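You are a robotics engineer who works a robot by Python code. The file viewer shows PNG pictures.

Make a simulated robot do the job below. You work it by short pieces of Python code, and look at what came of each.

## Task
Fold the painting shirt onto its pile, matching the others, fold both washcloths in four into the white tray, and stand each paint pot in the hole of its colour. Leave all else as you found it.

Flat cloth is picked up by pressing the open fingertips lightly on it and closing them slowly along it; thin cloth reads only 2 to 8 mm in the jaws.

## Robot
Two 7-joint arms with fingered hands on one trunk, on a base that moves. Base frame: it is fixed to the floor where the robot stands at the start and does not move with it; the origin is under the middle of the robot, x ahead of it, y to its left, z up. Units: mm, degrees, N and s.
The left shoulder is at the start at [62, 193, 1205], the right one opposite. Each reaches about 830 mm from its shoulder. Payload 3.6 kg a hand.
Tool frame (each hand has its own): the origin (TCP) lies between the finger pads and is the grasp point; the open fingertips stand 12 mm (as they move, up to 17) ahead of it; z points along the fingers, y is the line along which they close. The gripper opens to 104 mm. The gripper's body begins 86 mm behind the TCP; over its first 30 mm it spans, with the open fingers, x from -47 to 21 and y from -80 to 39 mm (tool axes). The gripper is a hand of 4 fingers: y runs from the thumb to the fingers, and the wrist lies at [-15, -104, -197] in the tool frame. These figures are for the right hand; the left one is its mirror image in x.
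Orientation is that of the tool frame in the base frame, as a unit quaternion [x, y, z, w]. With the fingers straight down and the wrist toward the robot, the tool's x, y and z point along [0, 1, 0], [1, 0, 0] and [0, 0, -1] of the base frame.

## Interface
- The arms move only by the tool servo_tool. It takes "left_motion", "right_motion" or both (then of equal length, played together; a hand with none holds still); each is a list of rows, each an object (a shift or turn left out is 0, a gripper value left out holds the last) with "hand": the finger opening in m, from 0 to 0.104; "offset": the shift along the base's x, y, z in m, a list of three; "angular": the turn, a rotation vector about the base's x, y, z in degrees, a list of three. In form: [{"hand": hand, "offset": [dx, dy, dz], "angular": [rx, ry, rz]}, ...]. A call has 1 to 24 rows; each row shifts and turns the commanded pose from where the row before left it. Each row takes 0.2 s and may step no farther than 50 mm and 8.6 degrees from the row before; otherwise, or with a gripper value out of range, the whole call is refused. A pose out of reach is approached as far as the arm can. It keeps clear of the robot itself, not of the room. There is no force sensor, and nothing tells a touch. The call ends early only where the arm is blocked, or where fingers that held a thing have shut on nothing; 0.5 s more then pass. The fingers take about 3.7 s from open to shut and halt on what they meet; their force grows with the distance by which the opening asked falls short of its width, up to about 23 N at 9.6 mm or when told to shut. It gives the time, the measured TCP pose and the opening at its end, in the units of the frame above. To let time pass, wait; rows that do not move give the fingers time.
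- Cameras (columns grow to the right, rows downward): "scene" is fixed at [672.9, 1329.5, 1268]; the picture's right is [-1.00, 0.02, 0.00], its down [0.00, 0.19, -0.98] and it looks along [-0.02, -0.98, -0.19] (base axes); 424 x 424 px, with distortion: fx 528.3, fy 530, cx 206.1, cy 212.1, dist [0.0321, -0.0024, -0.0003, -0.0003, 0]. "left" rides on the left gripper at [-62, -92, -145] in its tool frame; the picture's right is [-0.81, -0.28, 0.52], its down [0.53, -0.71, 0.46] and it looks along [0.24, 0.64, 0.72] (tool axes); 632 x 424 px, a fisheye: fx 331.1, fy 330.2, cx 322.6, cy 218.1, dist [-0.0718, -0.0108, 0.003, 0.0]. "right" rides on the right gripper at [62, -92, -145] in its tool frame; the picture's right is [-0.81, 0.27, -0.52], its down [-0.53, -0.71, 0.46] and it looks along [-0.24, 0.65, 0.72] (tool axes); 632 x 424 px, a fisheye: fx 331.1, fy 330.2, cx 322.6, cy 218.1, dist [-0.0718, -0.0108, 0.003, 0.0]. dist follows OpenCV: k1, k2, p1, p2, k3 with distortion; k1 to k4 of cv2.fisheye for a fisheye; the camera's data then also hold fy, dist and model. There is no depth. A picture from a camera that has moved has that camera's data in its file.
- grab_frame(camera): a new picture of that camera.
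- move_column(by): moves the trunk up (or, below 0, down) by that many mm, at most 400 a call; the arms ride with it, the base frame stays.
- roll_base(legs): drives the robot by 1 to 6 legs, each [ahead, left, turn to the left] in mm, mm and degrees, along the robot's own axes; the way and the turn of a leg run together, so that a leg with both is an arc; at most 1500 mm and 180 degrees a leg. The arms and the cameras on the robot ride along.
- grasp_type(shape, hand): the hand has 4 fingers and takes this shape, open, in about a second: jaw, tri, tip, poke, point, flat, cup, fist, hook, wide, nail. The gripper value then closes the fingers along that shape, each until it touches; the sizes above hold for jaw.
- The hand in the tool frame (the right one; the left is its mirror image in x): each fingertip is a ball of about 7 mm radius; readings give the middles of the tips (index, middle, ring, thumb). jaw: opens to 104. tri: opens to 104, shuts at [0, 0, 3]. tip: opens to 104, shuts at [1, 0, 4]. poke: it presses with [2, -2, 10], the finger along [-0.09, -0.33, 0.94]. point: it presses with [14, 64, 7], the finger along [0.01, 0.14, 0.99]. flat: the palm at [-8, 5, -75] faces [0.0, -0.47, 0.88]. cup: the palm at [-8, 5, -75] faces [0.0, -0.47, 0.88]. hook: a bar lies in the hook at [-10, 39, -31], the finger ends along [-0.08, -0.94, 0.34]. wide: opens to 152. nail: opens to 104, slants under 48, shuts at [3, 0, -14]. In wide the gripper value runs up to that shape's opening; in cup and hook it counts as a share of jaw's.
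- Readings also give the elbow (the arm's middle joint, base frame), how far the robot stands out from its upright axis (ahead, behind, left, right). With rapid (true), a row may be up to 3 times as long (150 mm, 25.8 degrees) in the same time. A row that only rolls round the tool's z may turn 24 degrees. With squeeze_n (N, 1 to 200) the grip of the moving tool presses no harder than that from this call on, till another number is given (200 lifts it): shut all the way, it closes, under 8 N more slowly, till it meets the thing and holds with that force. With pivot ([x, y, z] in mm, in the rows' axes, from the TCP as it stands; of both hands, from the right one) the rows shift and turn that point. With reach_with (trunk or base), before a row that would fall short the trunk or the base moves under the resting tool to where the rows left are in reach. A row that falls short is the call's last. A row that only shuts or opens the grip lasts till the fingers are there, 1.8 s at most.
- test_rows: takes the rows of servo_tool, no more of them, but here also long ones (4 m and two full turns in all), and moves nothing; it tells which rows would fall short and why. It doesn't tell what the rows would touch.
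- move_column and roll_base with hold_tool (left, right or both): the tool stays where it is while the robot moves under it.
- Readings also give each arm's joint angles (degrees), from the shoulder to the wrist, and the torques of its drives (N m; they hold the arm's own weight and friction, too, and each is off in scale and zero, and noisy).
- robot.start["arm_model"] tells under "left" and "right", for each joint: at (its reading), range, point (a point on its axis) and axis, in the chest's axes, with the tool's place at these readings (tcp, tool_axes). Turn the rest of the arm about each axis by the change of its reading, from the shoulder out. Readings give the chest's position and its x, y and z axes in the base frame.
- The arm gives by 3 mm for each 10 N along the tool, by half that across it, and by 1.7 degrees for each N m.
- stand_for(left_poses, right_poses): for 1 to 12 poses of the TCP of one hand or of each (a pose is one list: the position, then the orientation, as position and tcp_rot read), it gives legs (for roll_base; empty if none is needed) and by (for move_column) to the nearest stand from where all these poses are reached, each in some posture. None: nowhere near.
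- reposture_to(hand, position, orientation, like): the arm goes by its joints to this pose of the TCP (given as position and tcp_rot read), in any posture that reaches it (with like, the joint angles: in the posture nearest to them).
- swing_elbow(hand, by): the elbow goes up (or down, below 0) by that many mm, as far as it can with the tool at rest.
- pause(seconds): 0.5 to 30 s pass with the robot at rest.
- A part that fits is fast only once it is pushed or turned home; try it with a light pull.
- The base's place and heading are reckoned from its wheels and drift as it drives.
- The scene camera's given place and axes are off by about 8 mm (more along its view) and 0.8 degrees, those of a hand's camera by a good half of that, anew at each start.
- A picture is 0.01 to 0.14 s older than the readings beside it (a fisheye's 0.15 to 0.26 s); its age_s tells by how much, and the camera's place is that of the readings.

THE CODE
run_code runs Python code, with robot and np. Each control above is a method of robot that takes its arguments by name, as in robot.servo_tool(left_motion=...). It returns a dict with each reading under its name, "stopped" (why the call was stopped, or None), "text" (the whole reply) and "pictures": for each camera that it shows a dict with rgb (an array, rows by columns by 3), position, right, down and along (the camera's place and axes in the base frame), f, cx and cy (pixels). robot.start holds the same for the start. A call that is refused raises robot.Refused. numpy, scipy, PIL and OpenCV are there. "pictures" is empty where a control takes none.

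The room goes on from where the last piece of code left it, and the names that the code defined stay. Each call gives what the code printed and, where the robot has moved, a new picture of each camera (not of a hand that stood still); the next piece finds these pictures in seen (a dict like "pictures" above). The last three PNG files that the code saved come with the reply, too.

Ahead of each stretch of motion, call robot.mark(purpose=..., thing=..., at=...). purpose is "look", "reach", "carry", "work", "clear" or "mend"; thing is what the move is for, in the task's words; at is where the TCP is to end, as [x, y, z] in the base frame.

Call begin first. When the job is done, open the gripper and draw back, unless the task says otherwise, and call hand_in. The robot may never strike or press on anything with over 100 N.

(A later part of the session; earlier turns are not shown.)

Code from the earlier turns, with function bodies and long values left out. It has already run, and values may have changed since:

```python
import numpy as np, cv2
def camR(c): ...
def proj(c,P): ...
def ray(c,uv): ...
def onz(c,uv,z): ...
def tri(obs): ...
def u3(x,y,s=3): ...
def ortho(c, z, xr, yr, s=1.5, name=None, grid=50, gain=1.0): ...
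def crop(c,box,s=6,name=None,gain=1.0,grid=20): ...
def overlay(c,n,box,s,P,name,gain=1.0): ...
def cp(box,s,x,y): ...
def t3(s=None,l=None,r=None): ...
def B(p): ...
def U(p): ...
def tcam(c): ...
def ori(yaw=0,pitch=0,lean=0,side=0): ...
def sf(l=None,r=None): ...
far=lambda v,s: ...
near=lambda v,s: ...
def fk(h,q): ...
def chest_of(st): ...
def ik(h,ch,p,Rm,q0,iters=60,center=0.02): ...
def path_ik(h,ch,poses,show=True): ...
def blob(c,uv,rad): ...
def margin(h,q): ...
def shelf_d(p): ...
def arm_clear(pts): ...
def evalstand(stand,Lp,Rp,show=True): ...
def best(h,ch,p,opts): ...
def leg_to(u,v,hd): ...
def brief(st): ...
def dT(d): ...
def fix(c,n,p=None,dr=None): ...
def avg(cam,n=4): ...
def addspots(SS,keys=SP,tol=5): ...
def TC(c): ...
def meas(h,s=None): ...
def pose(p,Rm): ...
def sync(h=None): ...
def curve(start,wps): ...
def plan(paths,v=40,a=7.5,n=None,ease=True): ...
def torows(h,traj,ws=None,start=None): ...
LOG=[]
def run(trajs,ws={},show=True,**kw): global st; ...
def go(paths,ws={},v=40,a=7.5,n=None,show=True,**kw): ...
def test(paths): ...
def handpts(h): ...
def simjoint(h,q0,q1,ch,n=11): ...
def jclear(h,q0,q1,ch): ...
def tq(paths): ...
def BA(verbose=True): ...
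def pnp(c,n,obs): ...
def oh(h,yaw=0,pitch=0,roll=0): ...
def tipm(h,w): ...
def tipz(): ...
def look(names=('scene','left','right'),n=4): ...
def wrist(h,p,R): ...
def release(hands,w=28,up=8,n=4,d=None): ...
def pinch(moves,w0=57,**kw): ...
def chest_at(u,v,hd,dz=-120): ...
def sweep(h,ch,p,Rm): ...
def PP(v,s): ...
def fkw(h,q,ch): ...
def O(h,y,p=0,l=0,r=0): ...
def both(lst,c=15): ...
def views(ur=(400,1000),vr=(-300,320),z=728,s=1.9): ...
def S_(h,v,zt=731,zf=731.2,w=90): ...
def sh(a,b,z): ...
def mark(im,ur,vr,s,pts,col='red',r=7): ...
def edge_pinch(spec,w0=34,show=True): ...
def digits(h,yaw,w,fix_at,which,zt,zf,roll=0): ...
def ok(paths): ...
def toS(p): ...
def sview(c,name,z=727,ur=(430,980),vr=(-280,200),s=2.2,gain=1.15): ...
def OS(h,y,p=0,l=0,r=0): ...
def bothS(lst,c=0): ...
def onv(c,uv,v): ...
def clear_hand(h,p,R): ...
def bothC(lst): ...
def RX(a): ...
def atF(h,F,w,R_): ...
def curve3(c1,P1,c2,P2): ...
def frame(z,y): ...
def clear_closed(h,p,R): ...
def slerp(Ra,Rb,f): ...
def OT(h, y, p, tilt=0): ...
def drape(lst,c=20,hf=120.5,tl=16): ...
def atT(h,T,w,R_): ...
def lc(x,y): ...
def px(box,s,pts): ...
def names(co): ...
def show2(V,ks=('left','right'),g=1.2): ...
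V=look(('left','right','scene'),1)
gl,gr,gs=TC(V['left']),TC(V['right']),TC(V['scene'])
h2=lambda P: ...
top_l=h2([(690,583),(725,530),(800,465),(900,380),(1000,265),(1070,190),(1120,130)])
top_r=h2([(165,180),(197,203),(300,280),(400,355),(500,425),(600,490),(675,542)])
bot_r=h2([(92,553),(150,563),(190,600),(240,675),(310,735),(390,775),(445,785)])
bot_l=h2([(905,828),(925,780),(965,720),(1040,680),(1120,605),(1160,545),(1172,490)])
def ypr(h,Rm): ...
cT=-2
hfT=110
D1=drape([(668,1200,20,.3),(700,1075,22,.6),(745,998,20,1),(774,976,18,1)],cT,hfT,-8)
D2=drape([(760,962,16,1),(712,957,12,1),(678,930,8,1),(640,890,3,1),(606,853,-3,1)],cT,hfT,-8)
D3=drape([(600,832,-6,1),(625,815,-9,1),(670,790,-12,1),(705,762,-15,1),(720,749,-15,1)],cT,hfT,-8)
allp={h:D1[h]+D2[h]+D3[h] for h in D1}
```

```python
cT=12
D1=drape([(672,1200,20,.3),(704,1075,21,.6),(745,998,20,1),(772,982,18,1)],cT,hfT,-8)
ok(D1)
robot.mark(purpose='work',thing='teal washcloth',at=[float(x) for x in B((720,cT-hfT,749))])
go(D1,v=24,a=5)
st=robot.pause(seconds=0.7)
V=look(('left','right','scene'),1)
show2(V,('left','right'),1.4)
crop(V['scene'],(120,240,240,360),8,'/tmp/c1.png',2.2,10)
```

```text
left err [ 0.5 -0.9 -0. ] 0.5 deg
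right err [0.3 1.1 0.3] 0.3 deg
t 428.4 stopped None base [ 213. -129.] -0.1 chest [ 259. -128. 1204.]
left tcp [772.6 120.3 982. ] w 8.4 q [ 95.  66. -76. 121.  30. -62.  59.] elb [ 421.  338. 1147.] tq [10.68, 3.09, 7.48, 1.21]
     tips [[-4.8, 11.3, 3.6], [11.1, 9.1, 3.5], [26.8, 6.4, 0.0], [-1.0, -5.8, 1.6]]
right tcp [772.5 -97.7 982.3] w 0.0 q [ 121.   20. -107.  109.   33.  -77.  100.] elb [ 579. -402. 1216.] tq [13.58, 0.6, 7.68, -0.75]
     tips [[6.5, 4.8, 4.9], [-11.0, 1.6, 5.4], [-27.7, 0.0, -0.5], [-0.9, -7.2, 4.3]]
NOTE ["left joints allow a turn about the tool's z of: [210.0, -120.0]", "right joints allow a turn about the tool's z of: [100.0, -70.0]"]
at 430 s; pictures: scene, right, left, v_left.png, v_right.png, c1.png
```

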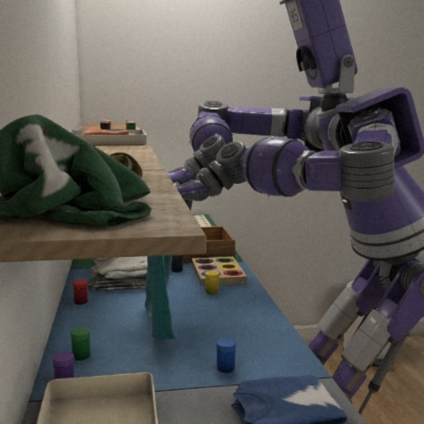

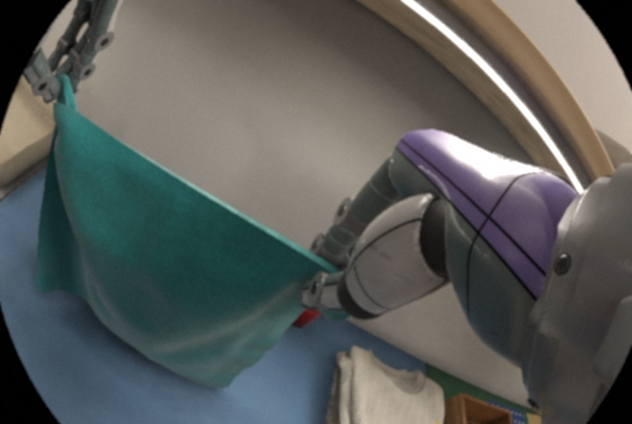

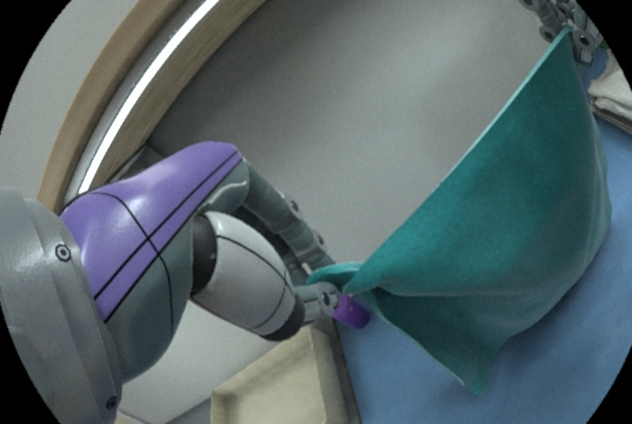

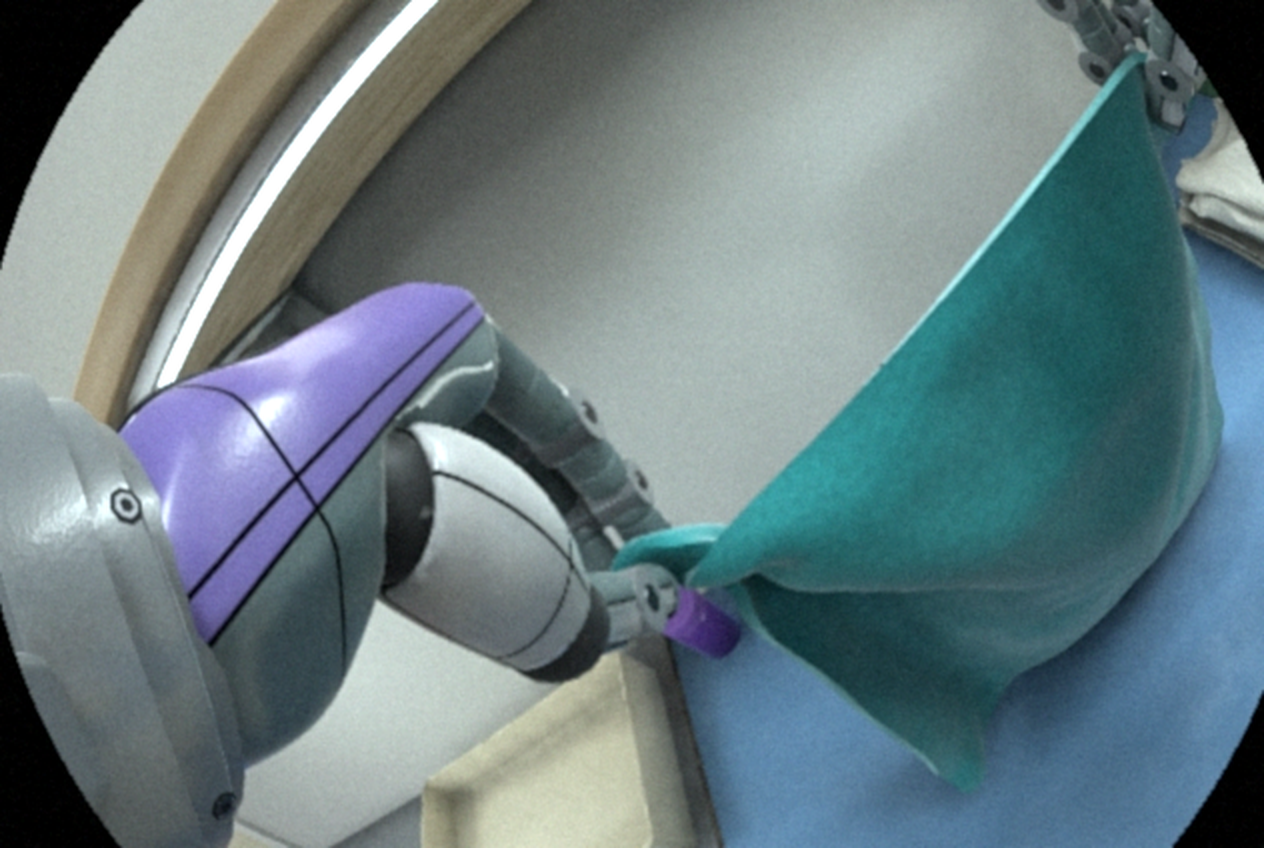

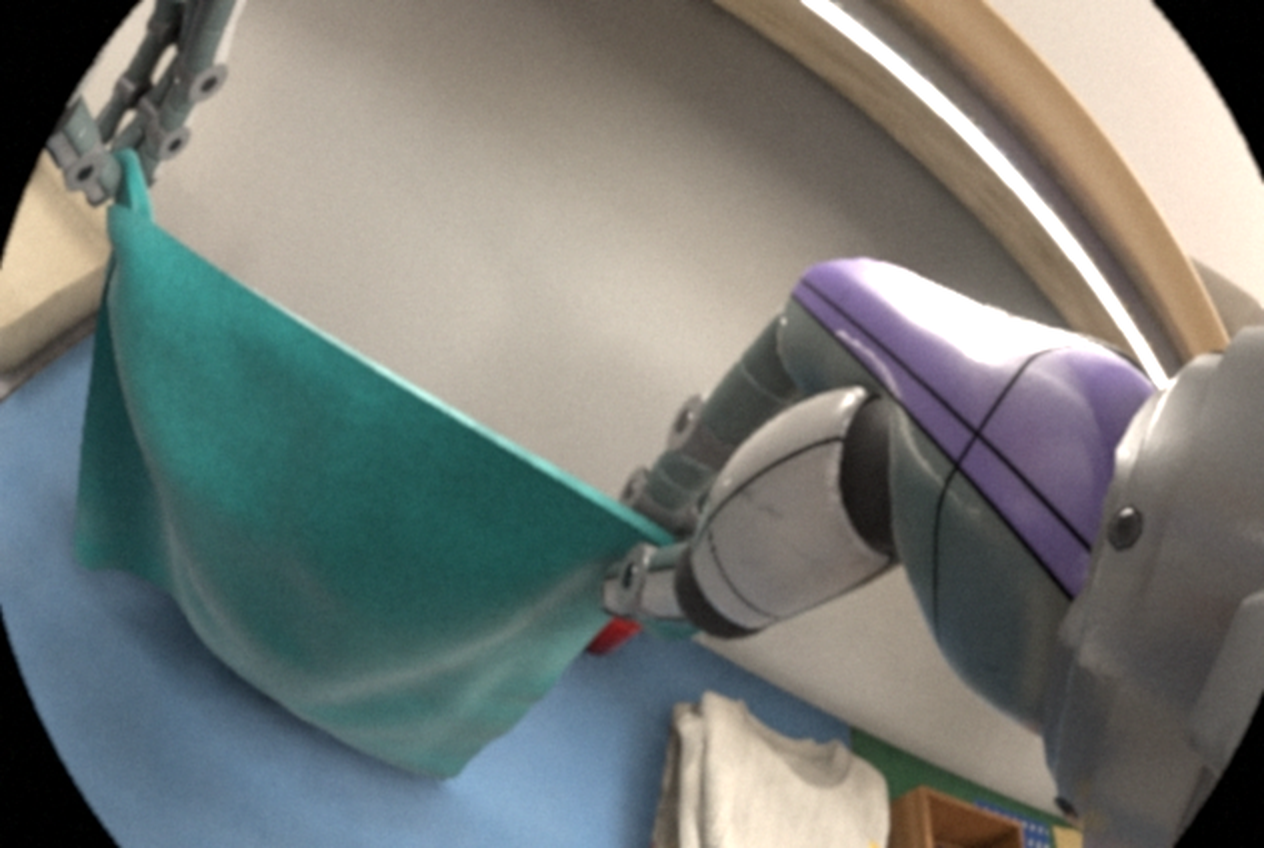

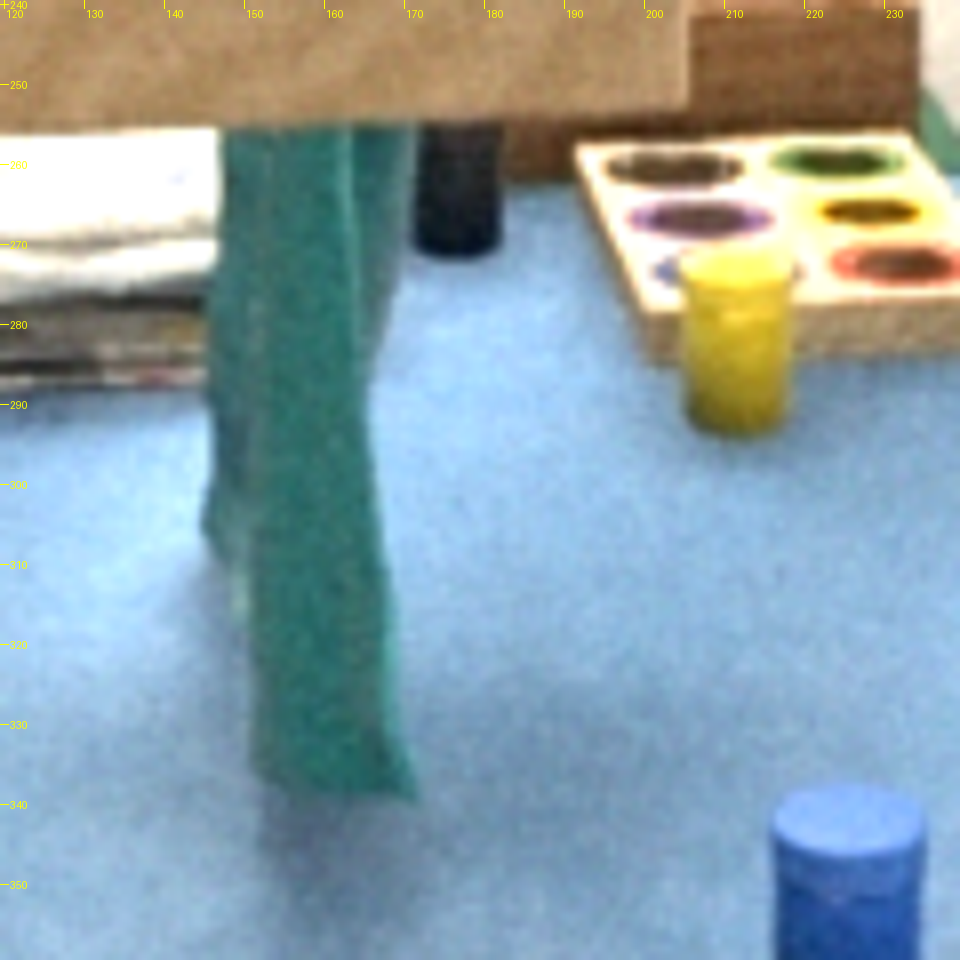

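```python
V=look(('left','right','scene'),2)
gl,gr,gs=TC(V['left']),TC(V['right']),TC(V['scene'])
crop(V['left'],(400,280,560,420),6,'/tmp/c2.png',2.0,20)
crop(V['right'],(20,230,260,410),4,'/tmp/c3.png',1.8,20)
crop(V['scene'],(120,270,200,360),10,'/tmp/c1.png',2.2,10)
print('B',tri([(gl,(485,394)),(gr,(39,283)),(gs,(171,339))]))
print('D',tri([(gr,(227,388.5)),(gs,(144.5,306))]))
```

```text
B (array([752.9, 121.5, 745.6]), [5.630332903197679, 3.1752669686687813, 2.1740737490631816])
D (array([ 806.6, -133.5,  725.9]), [0.009760172997688788, 0.014161002256193819])
at 432 s; pictures: c2.png, c3.png, c1.png
```

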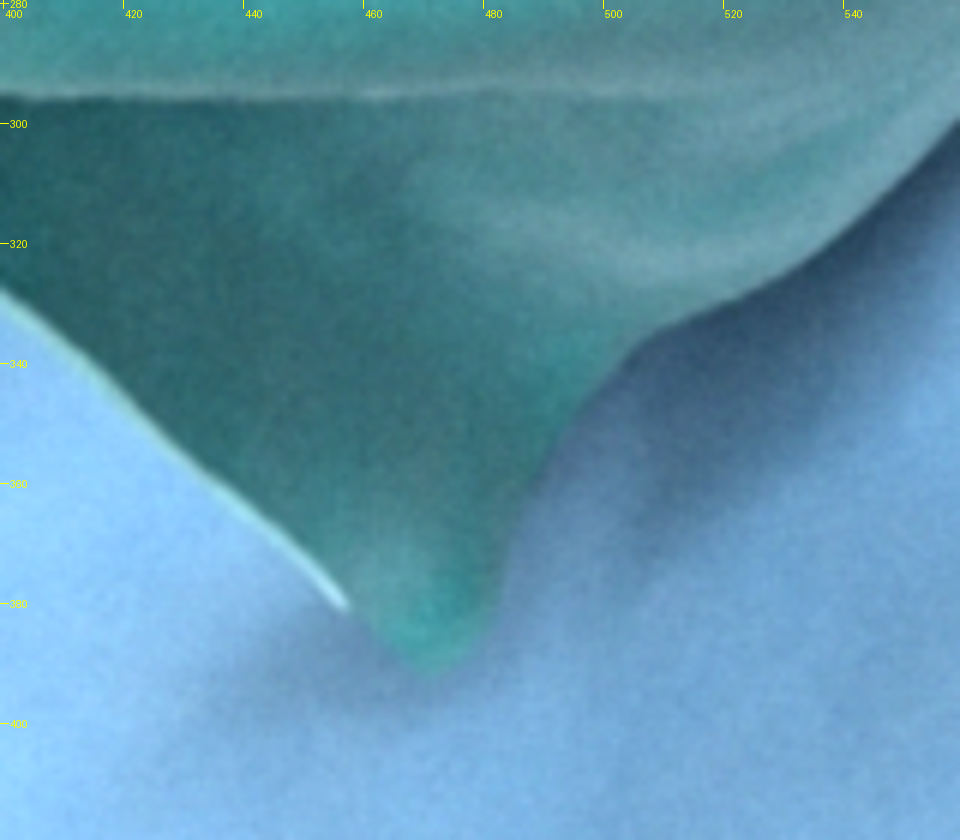

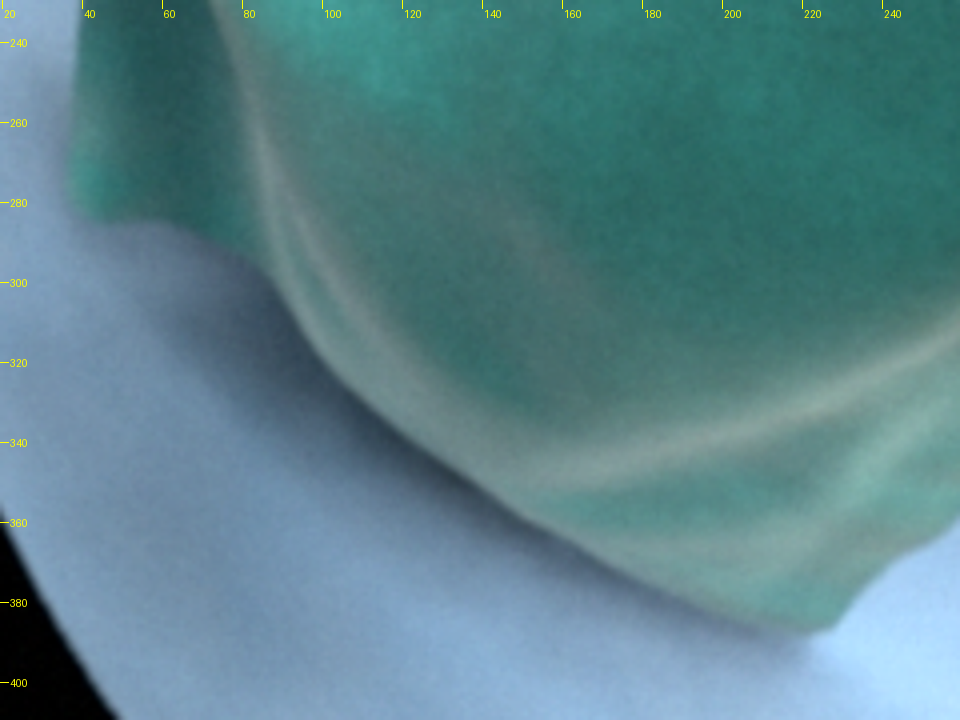

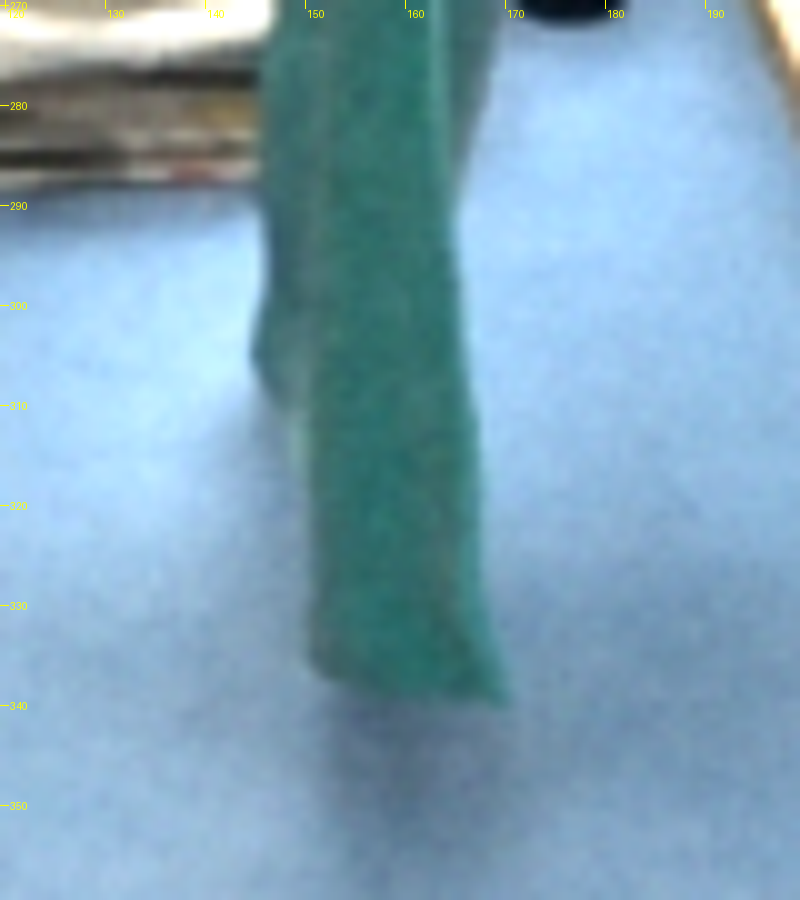

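```python
def dr2(lst,hf=110,tl=-8):
    return {'left':[((u,c+hf,z-dz),OT('left',4,p,tl)) for u,c,z,dz,p in lst],'right':[((u,c-hf,z),OT('right',4,p,0)) for u,c,z,dz,p in lst]}
D2a=dr2([(770,10,970,18,17),(757,-9,963,18,16),(735,-14,960,18,14),(706,-14,956,17,12)],109.5)
ok(D2a); go(D2a,v=12,show=False)
st=robot.pause(seconds=0.5)
V=look(('left','right','scene'),1)
show2(V,('left','right'),1.4)
crop(V['scene'],(130,250,230,370),8,'/tmp/c1.png',2.2,10)
print(st['left_width'],st['right_fingertips'])
```

```text
8.4 [[6.5, 4.8, 4.9], [-11.0, 1.6, 5.4], [-27.7, 0.0, -0.5], [-0.9, -7.2, 4.3]]
at 435 s; pictures: scene, right, left, v_left.png, v_right.png, c1.png
```

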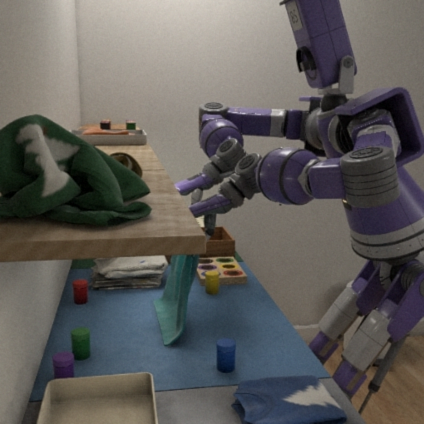

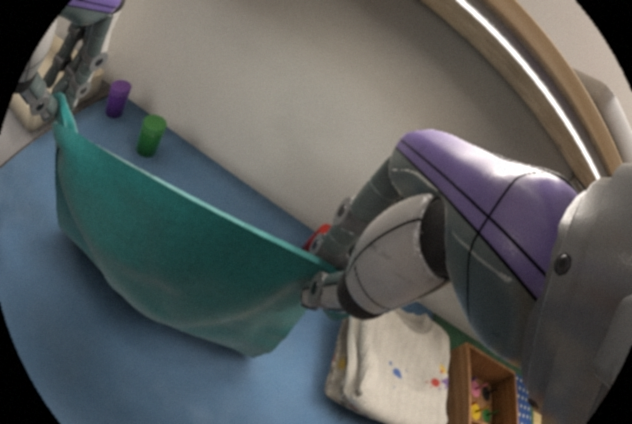

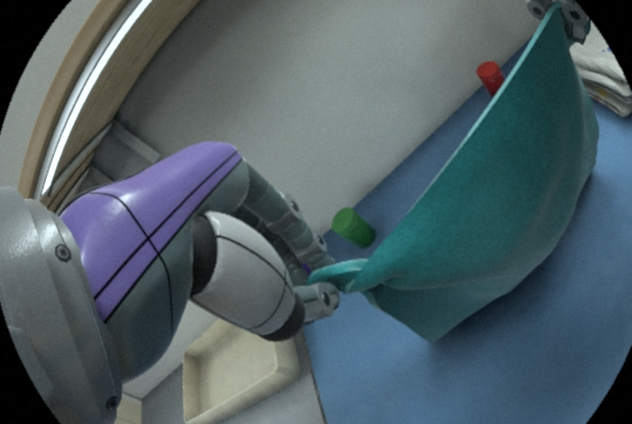

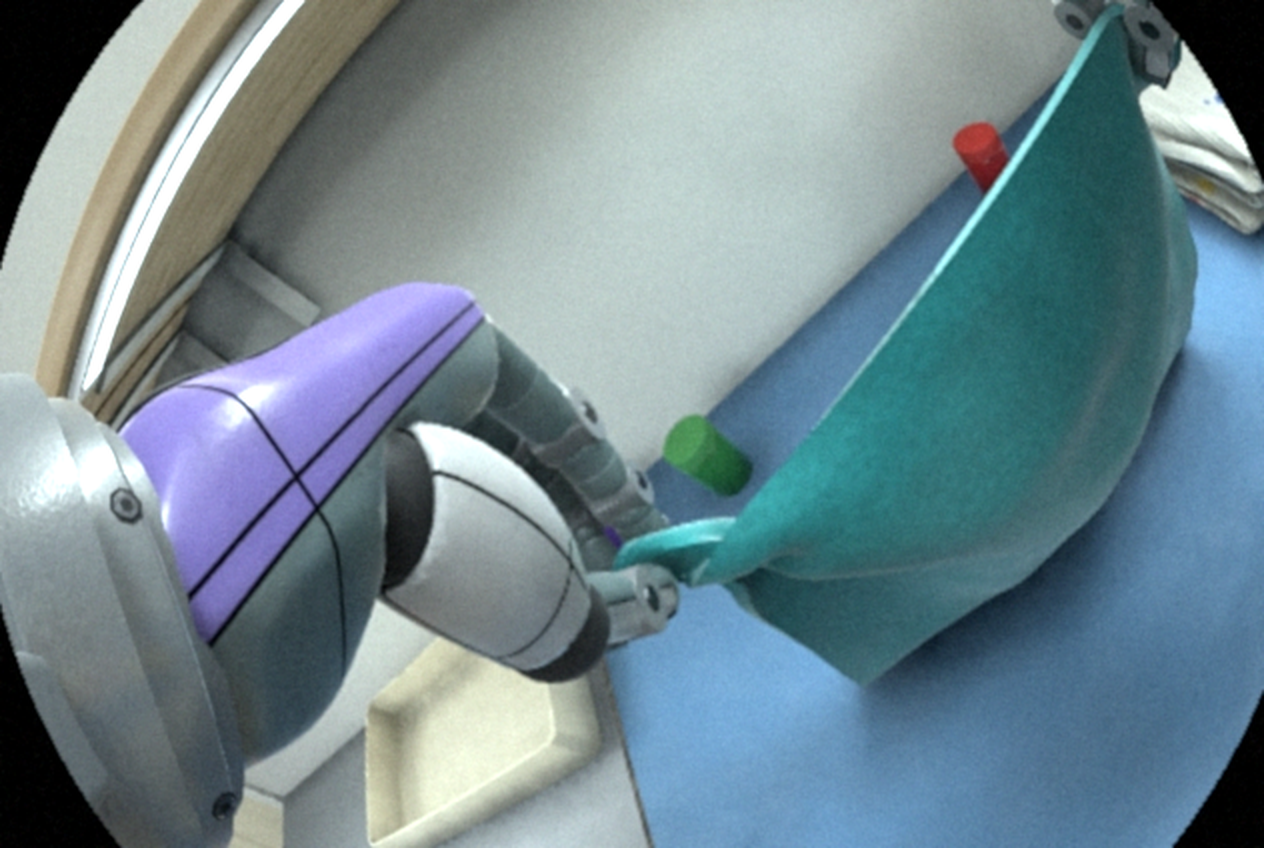

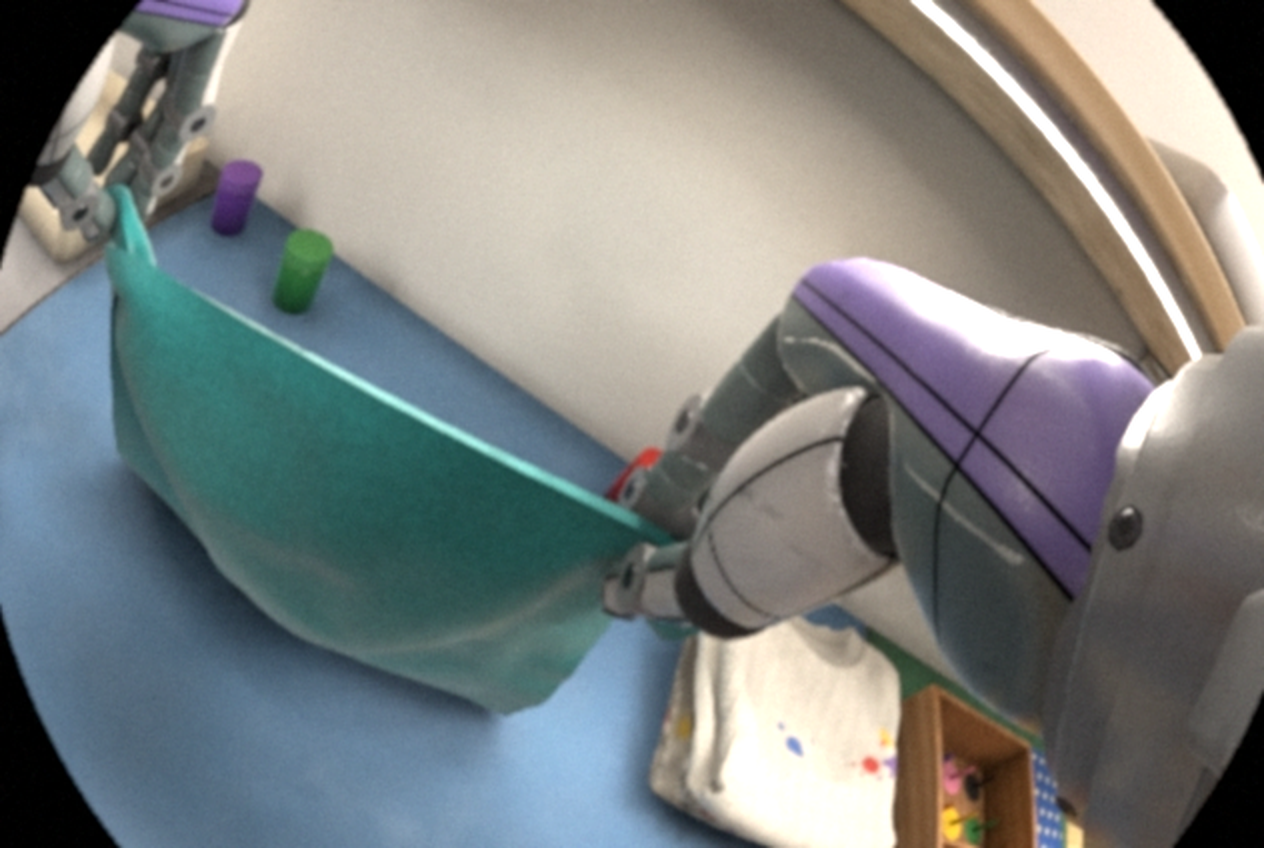

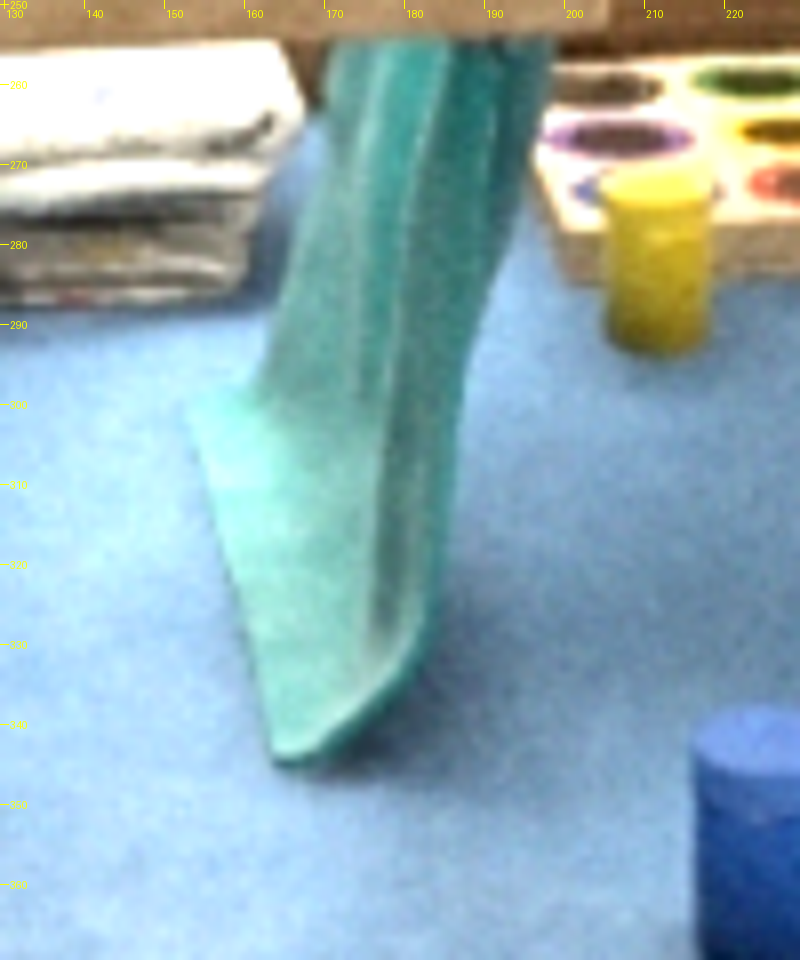

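```python
gs=TC(V['scene'])
print(onz(gs,(152.3,299),726),onz(gs,(162.8,344),726))
D2b=dr2([(678,-14,930,15,8),(645,-14,890,13,3),(622,-14,858,11,-2)],109.5)
ok(D2b); go(D2b,v=14,show=False)
st=robot.pause(seconds=0.5)
V=look(('left','right','scene'),1); gs=TC(V['scene'])
show2(V,('left','right'),1.4)
crop(V['scene'],(140,250,260,370),8,'/tmp/c1.png',2.0,10)
print(st['left_width'],st['right_fingertips'])
```

```text
[ 782.9 -181.5  726. ] [774.8 101.3 726. ]
8.2 [[6.5, 4.8, 4.9], [-11.0, 1.6, 5.4], [-27.7, 0.0, -0.5], [-0.9, -7.2, 4.3]]
at 438 s; pictures: scene, right, left, v_left.png, v_right.png, c1.png
```

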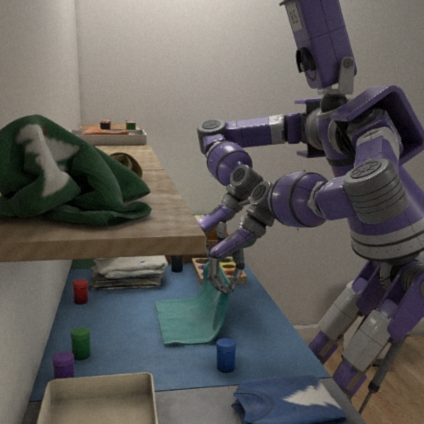

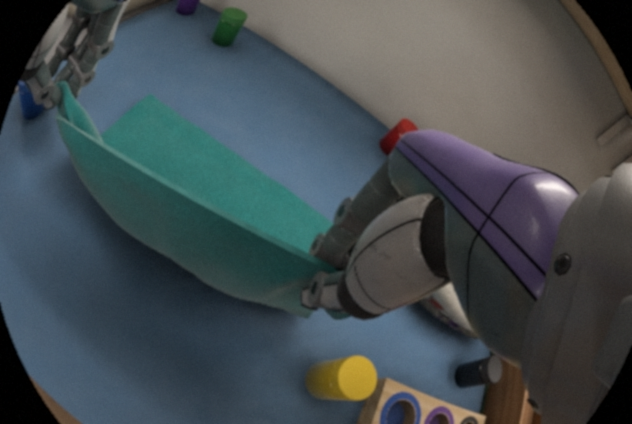

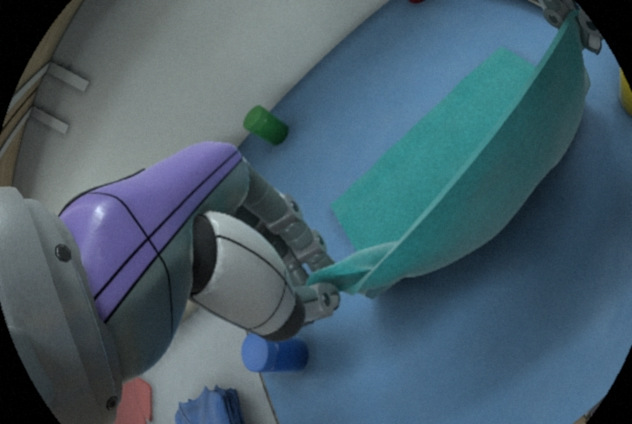

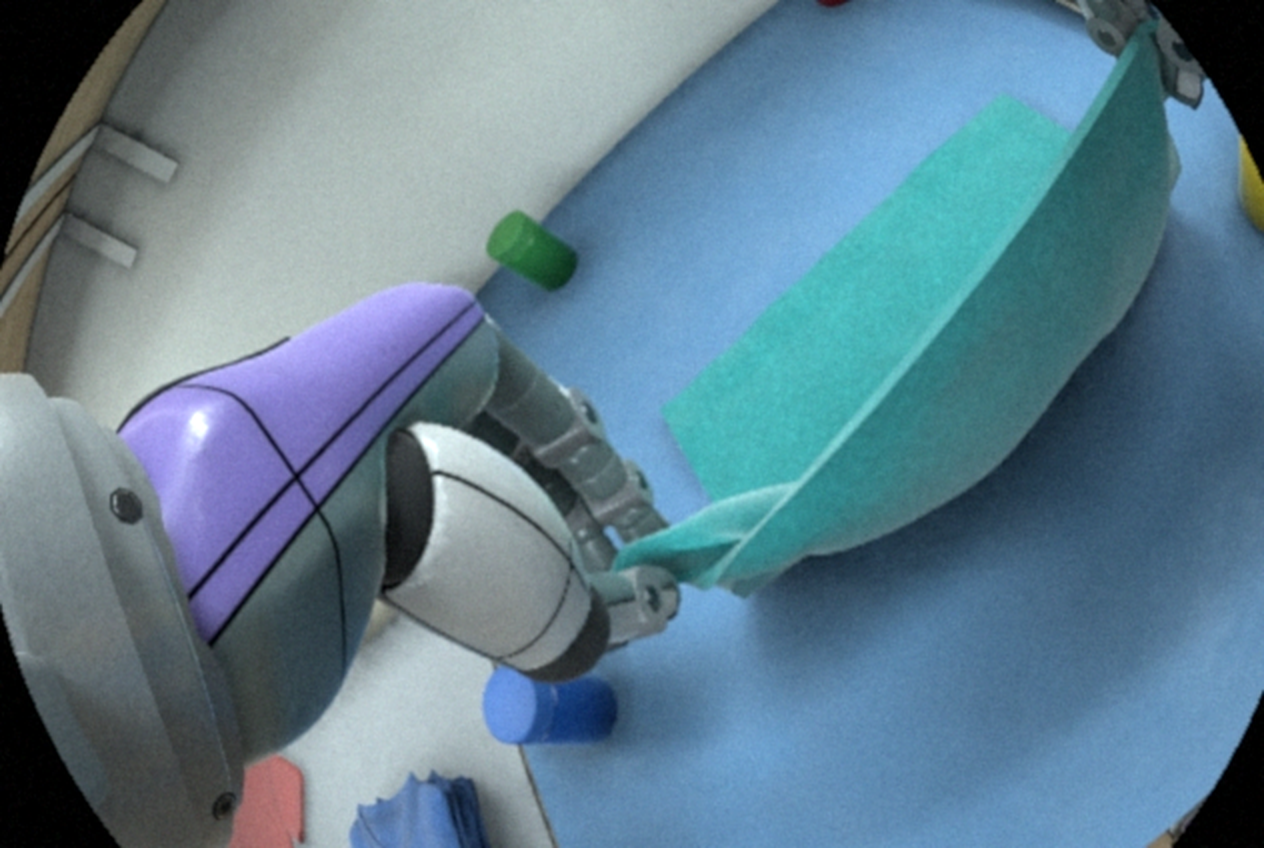

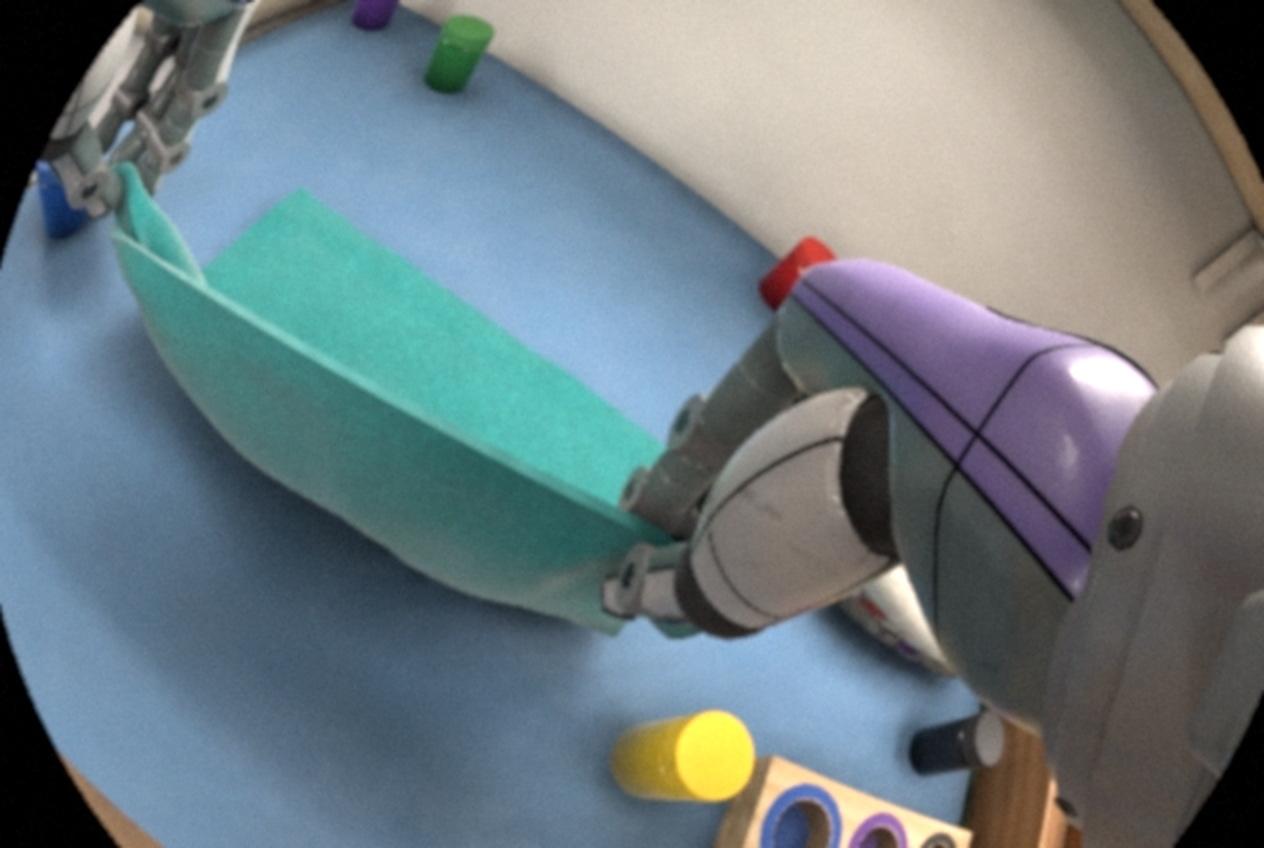

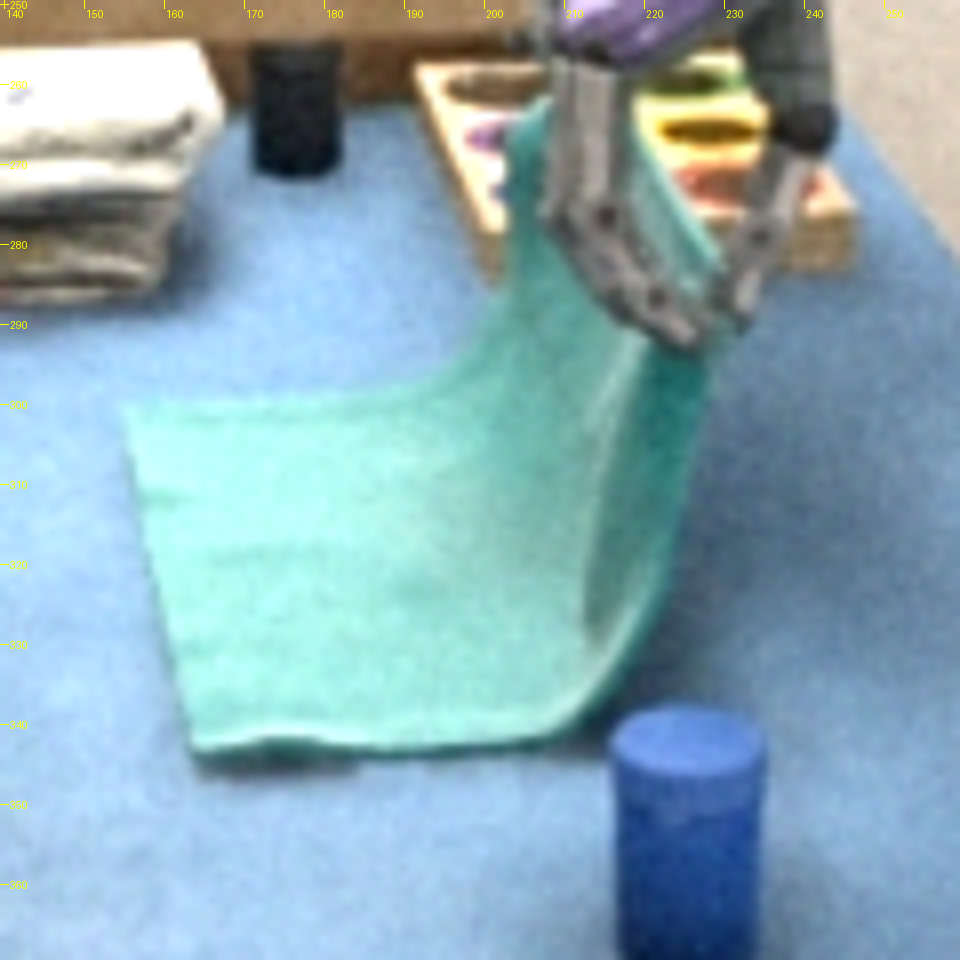

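```python
gl,gr=TC(V['left']),TC(V['right']); VG=V
print('B',tri([(gl,(331,205.5)),(gr,(150.5,94))]),onz(gl,(331,205.5),726),onz(gr,(150.5,94),726))
print('D',onz(gl,(502,46.5),726),onz(gs,(154.2,299.2),726))
print('left edge',onz(gl,(355,249),726),onz(gr,(102,134),726),' right edge',onz(gl,(535,66),726))
print('far edge',np.round([onz(gl,p,726) for p in h2([(740,337),(820,258),(900,188),(960,135)])]))
ortho(gl,726,(600,820),(-220,160),2.6,'/tmp/o1.png',20,1.6)
crop(V['left'],(290,220,430,320),7,'/tmp/c2.png',2.0,20)
crop(V['right'],(10,60,130,170),8,'/tmp/c3.png',1.8,20)
```

```text
B (array([772.4, 112.3, 726.1]), [0.3924648620930175, 0.34332374491020373]) [771.9 112.2 726. ] [773.1 112.7 726. ]
D [ 774.6 -165.3  726. ] [ 777.7 -179.2  726. ]
left edge [707.7 112.3 726. ] [688.2 111.6 726. ]  right edge [ 722.8 -165.3  726. ]
far edge [[ 774.   53.  726.]
 [ 776.   -8.  726.]
 [ 775.  -69.  726.]
 [ 774. -120.  726.]]
at 438 s; pictures: o1.png, c2.png, c3.png
```

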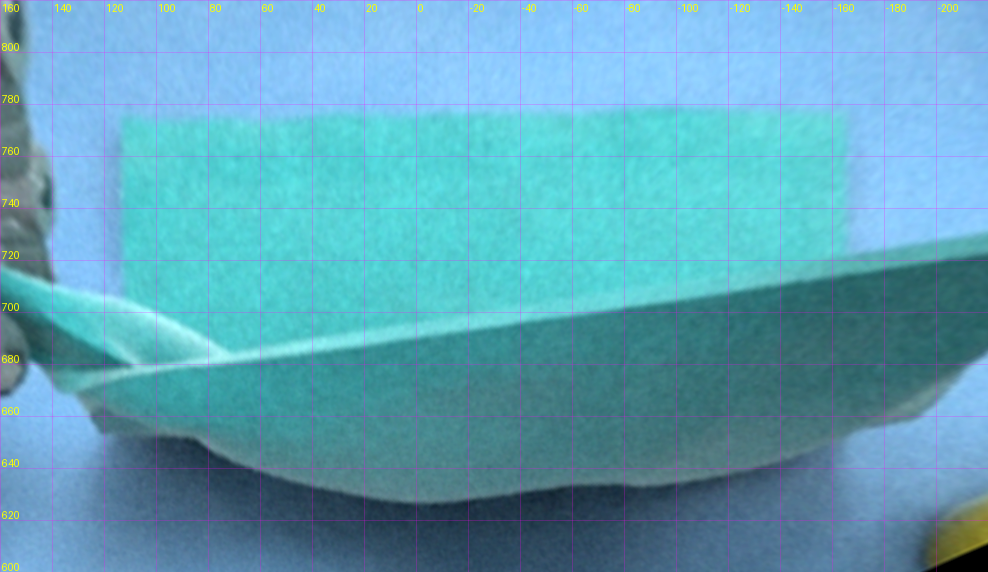

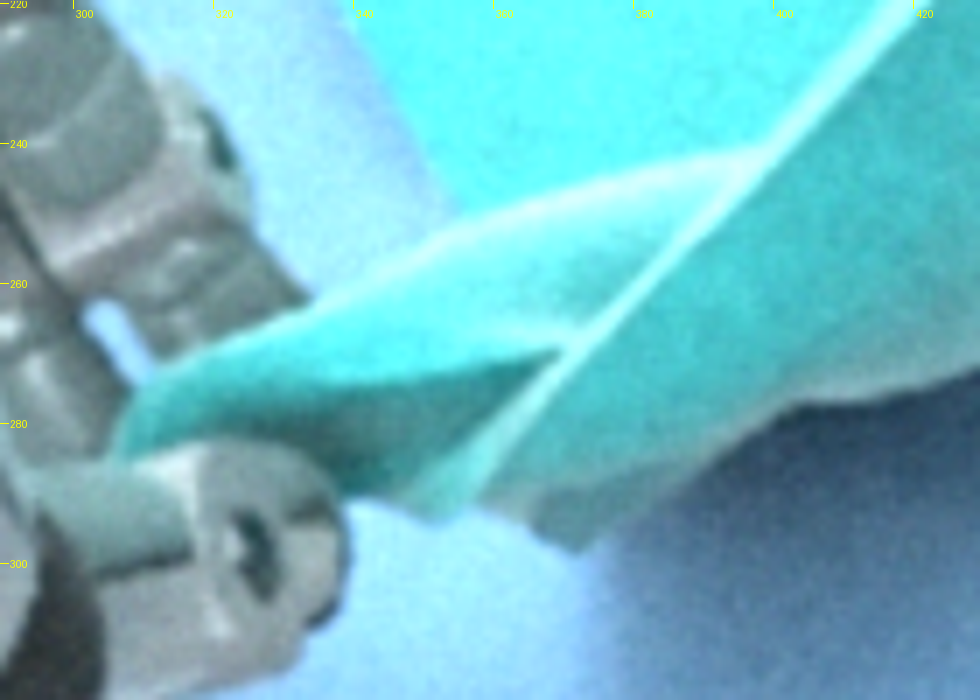

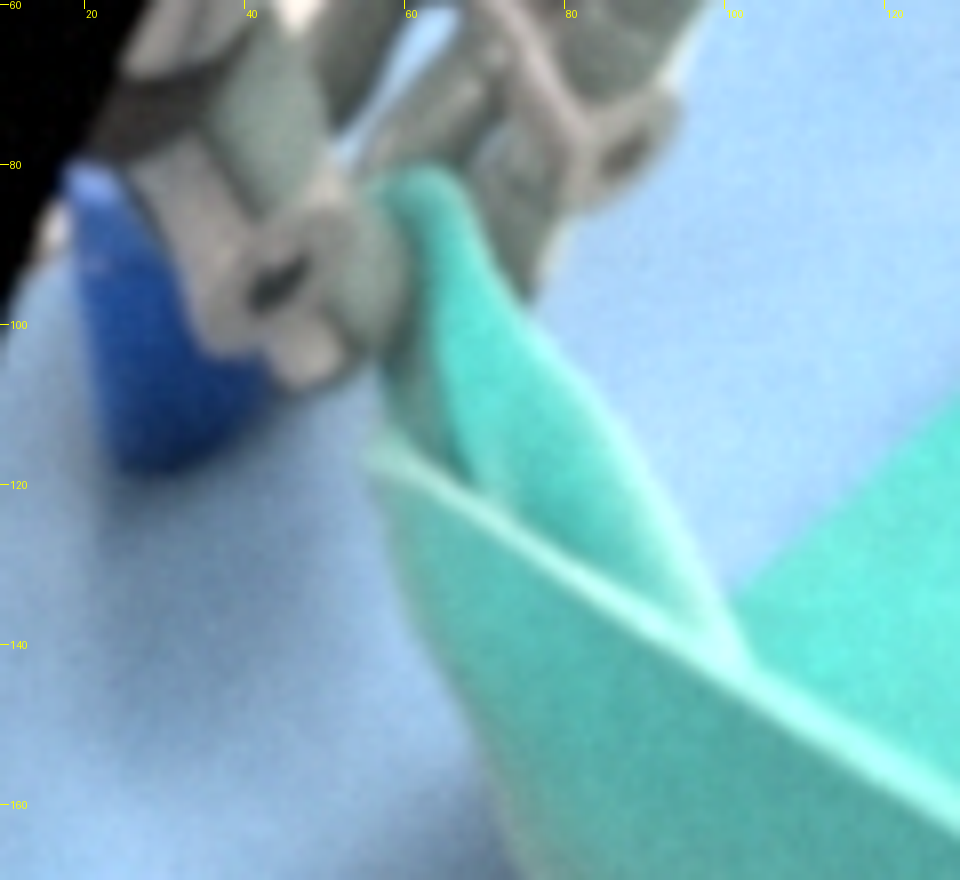

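```python
D3={'right':[((630,-128,838),O('right',4,-6)),((665,-133,816),O('right',4,-10)),((705,-137,790),O('right',4,-14)),((738,-139,765),O('right',4,-17)),((750,-139,750),O('right',4,-18))],
    'left':[((630,91,827),OT('left',6,-6,-8)),((667,87,807),OT('left',10,-10,-8)),((708,84,785),OT('left',14,-14,-6)),((742,83,763),OT('left',17,-17,-4)),((755,83,750),OT('left',18,-18,-3))]}
ok(D3); go(D3,v=14,show=False)
st=robot.pause(seconds=0.5)
V=look(('left','right','scene'),2); gl,gr,gs=TC(V['left']),TC(V['right']),TC(V['scene'])
show2(V,('left','right'),1.4)
crop(V['scene'],(130,260,240,370),8,'/tmp/c1.png',2.0,10)
print(st['left_width'],st['right_fingertips'])
```

```text
8.2 [[6.5, 4.8, 4.9], [-11.0, 1.6, 5.4], [-27.7, 0.0, -0.5], [-0.9, -7.2, 4.3]]
at 442 s; pictures: scene, right, left, v_left.png, v_right.png, c1.png
```

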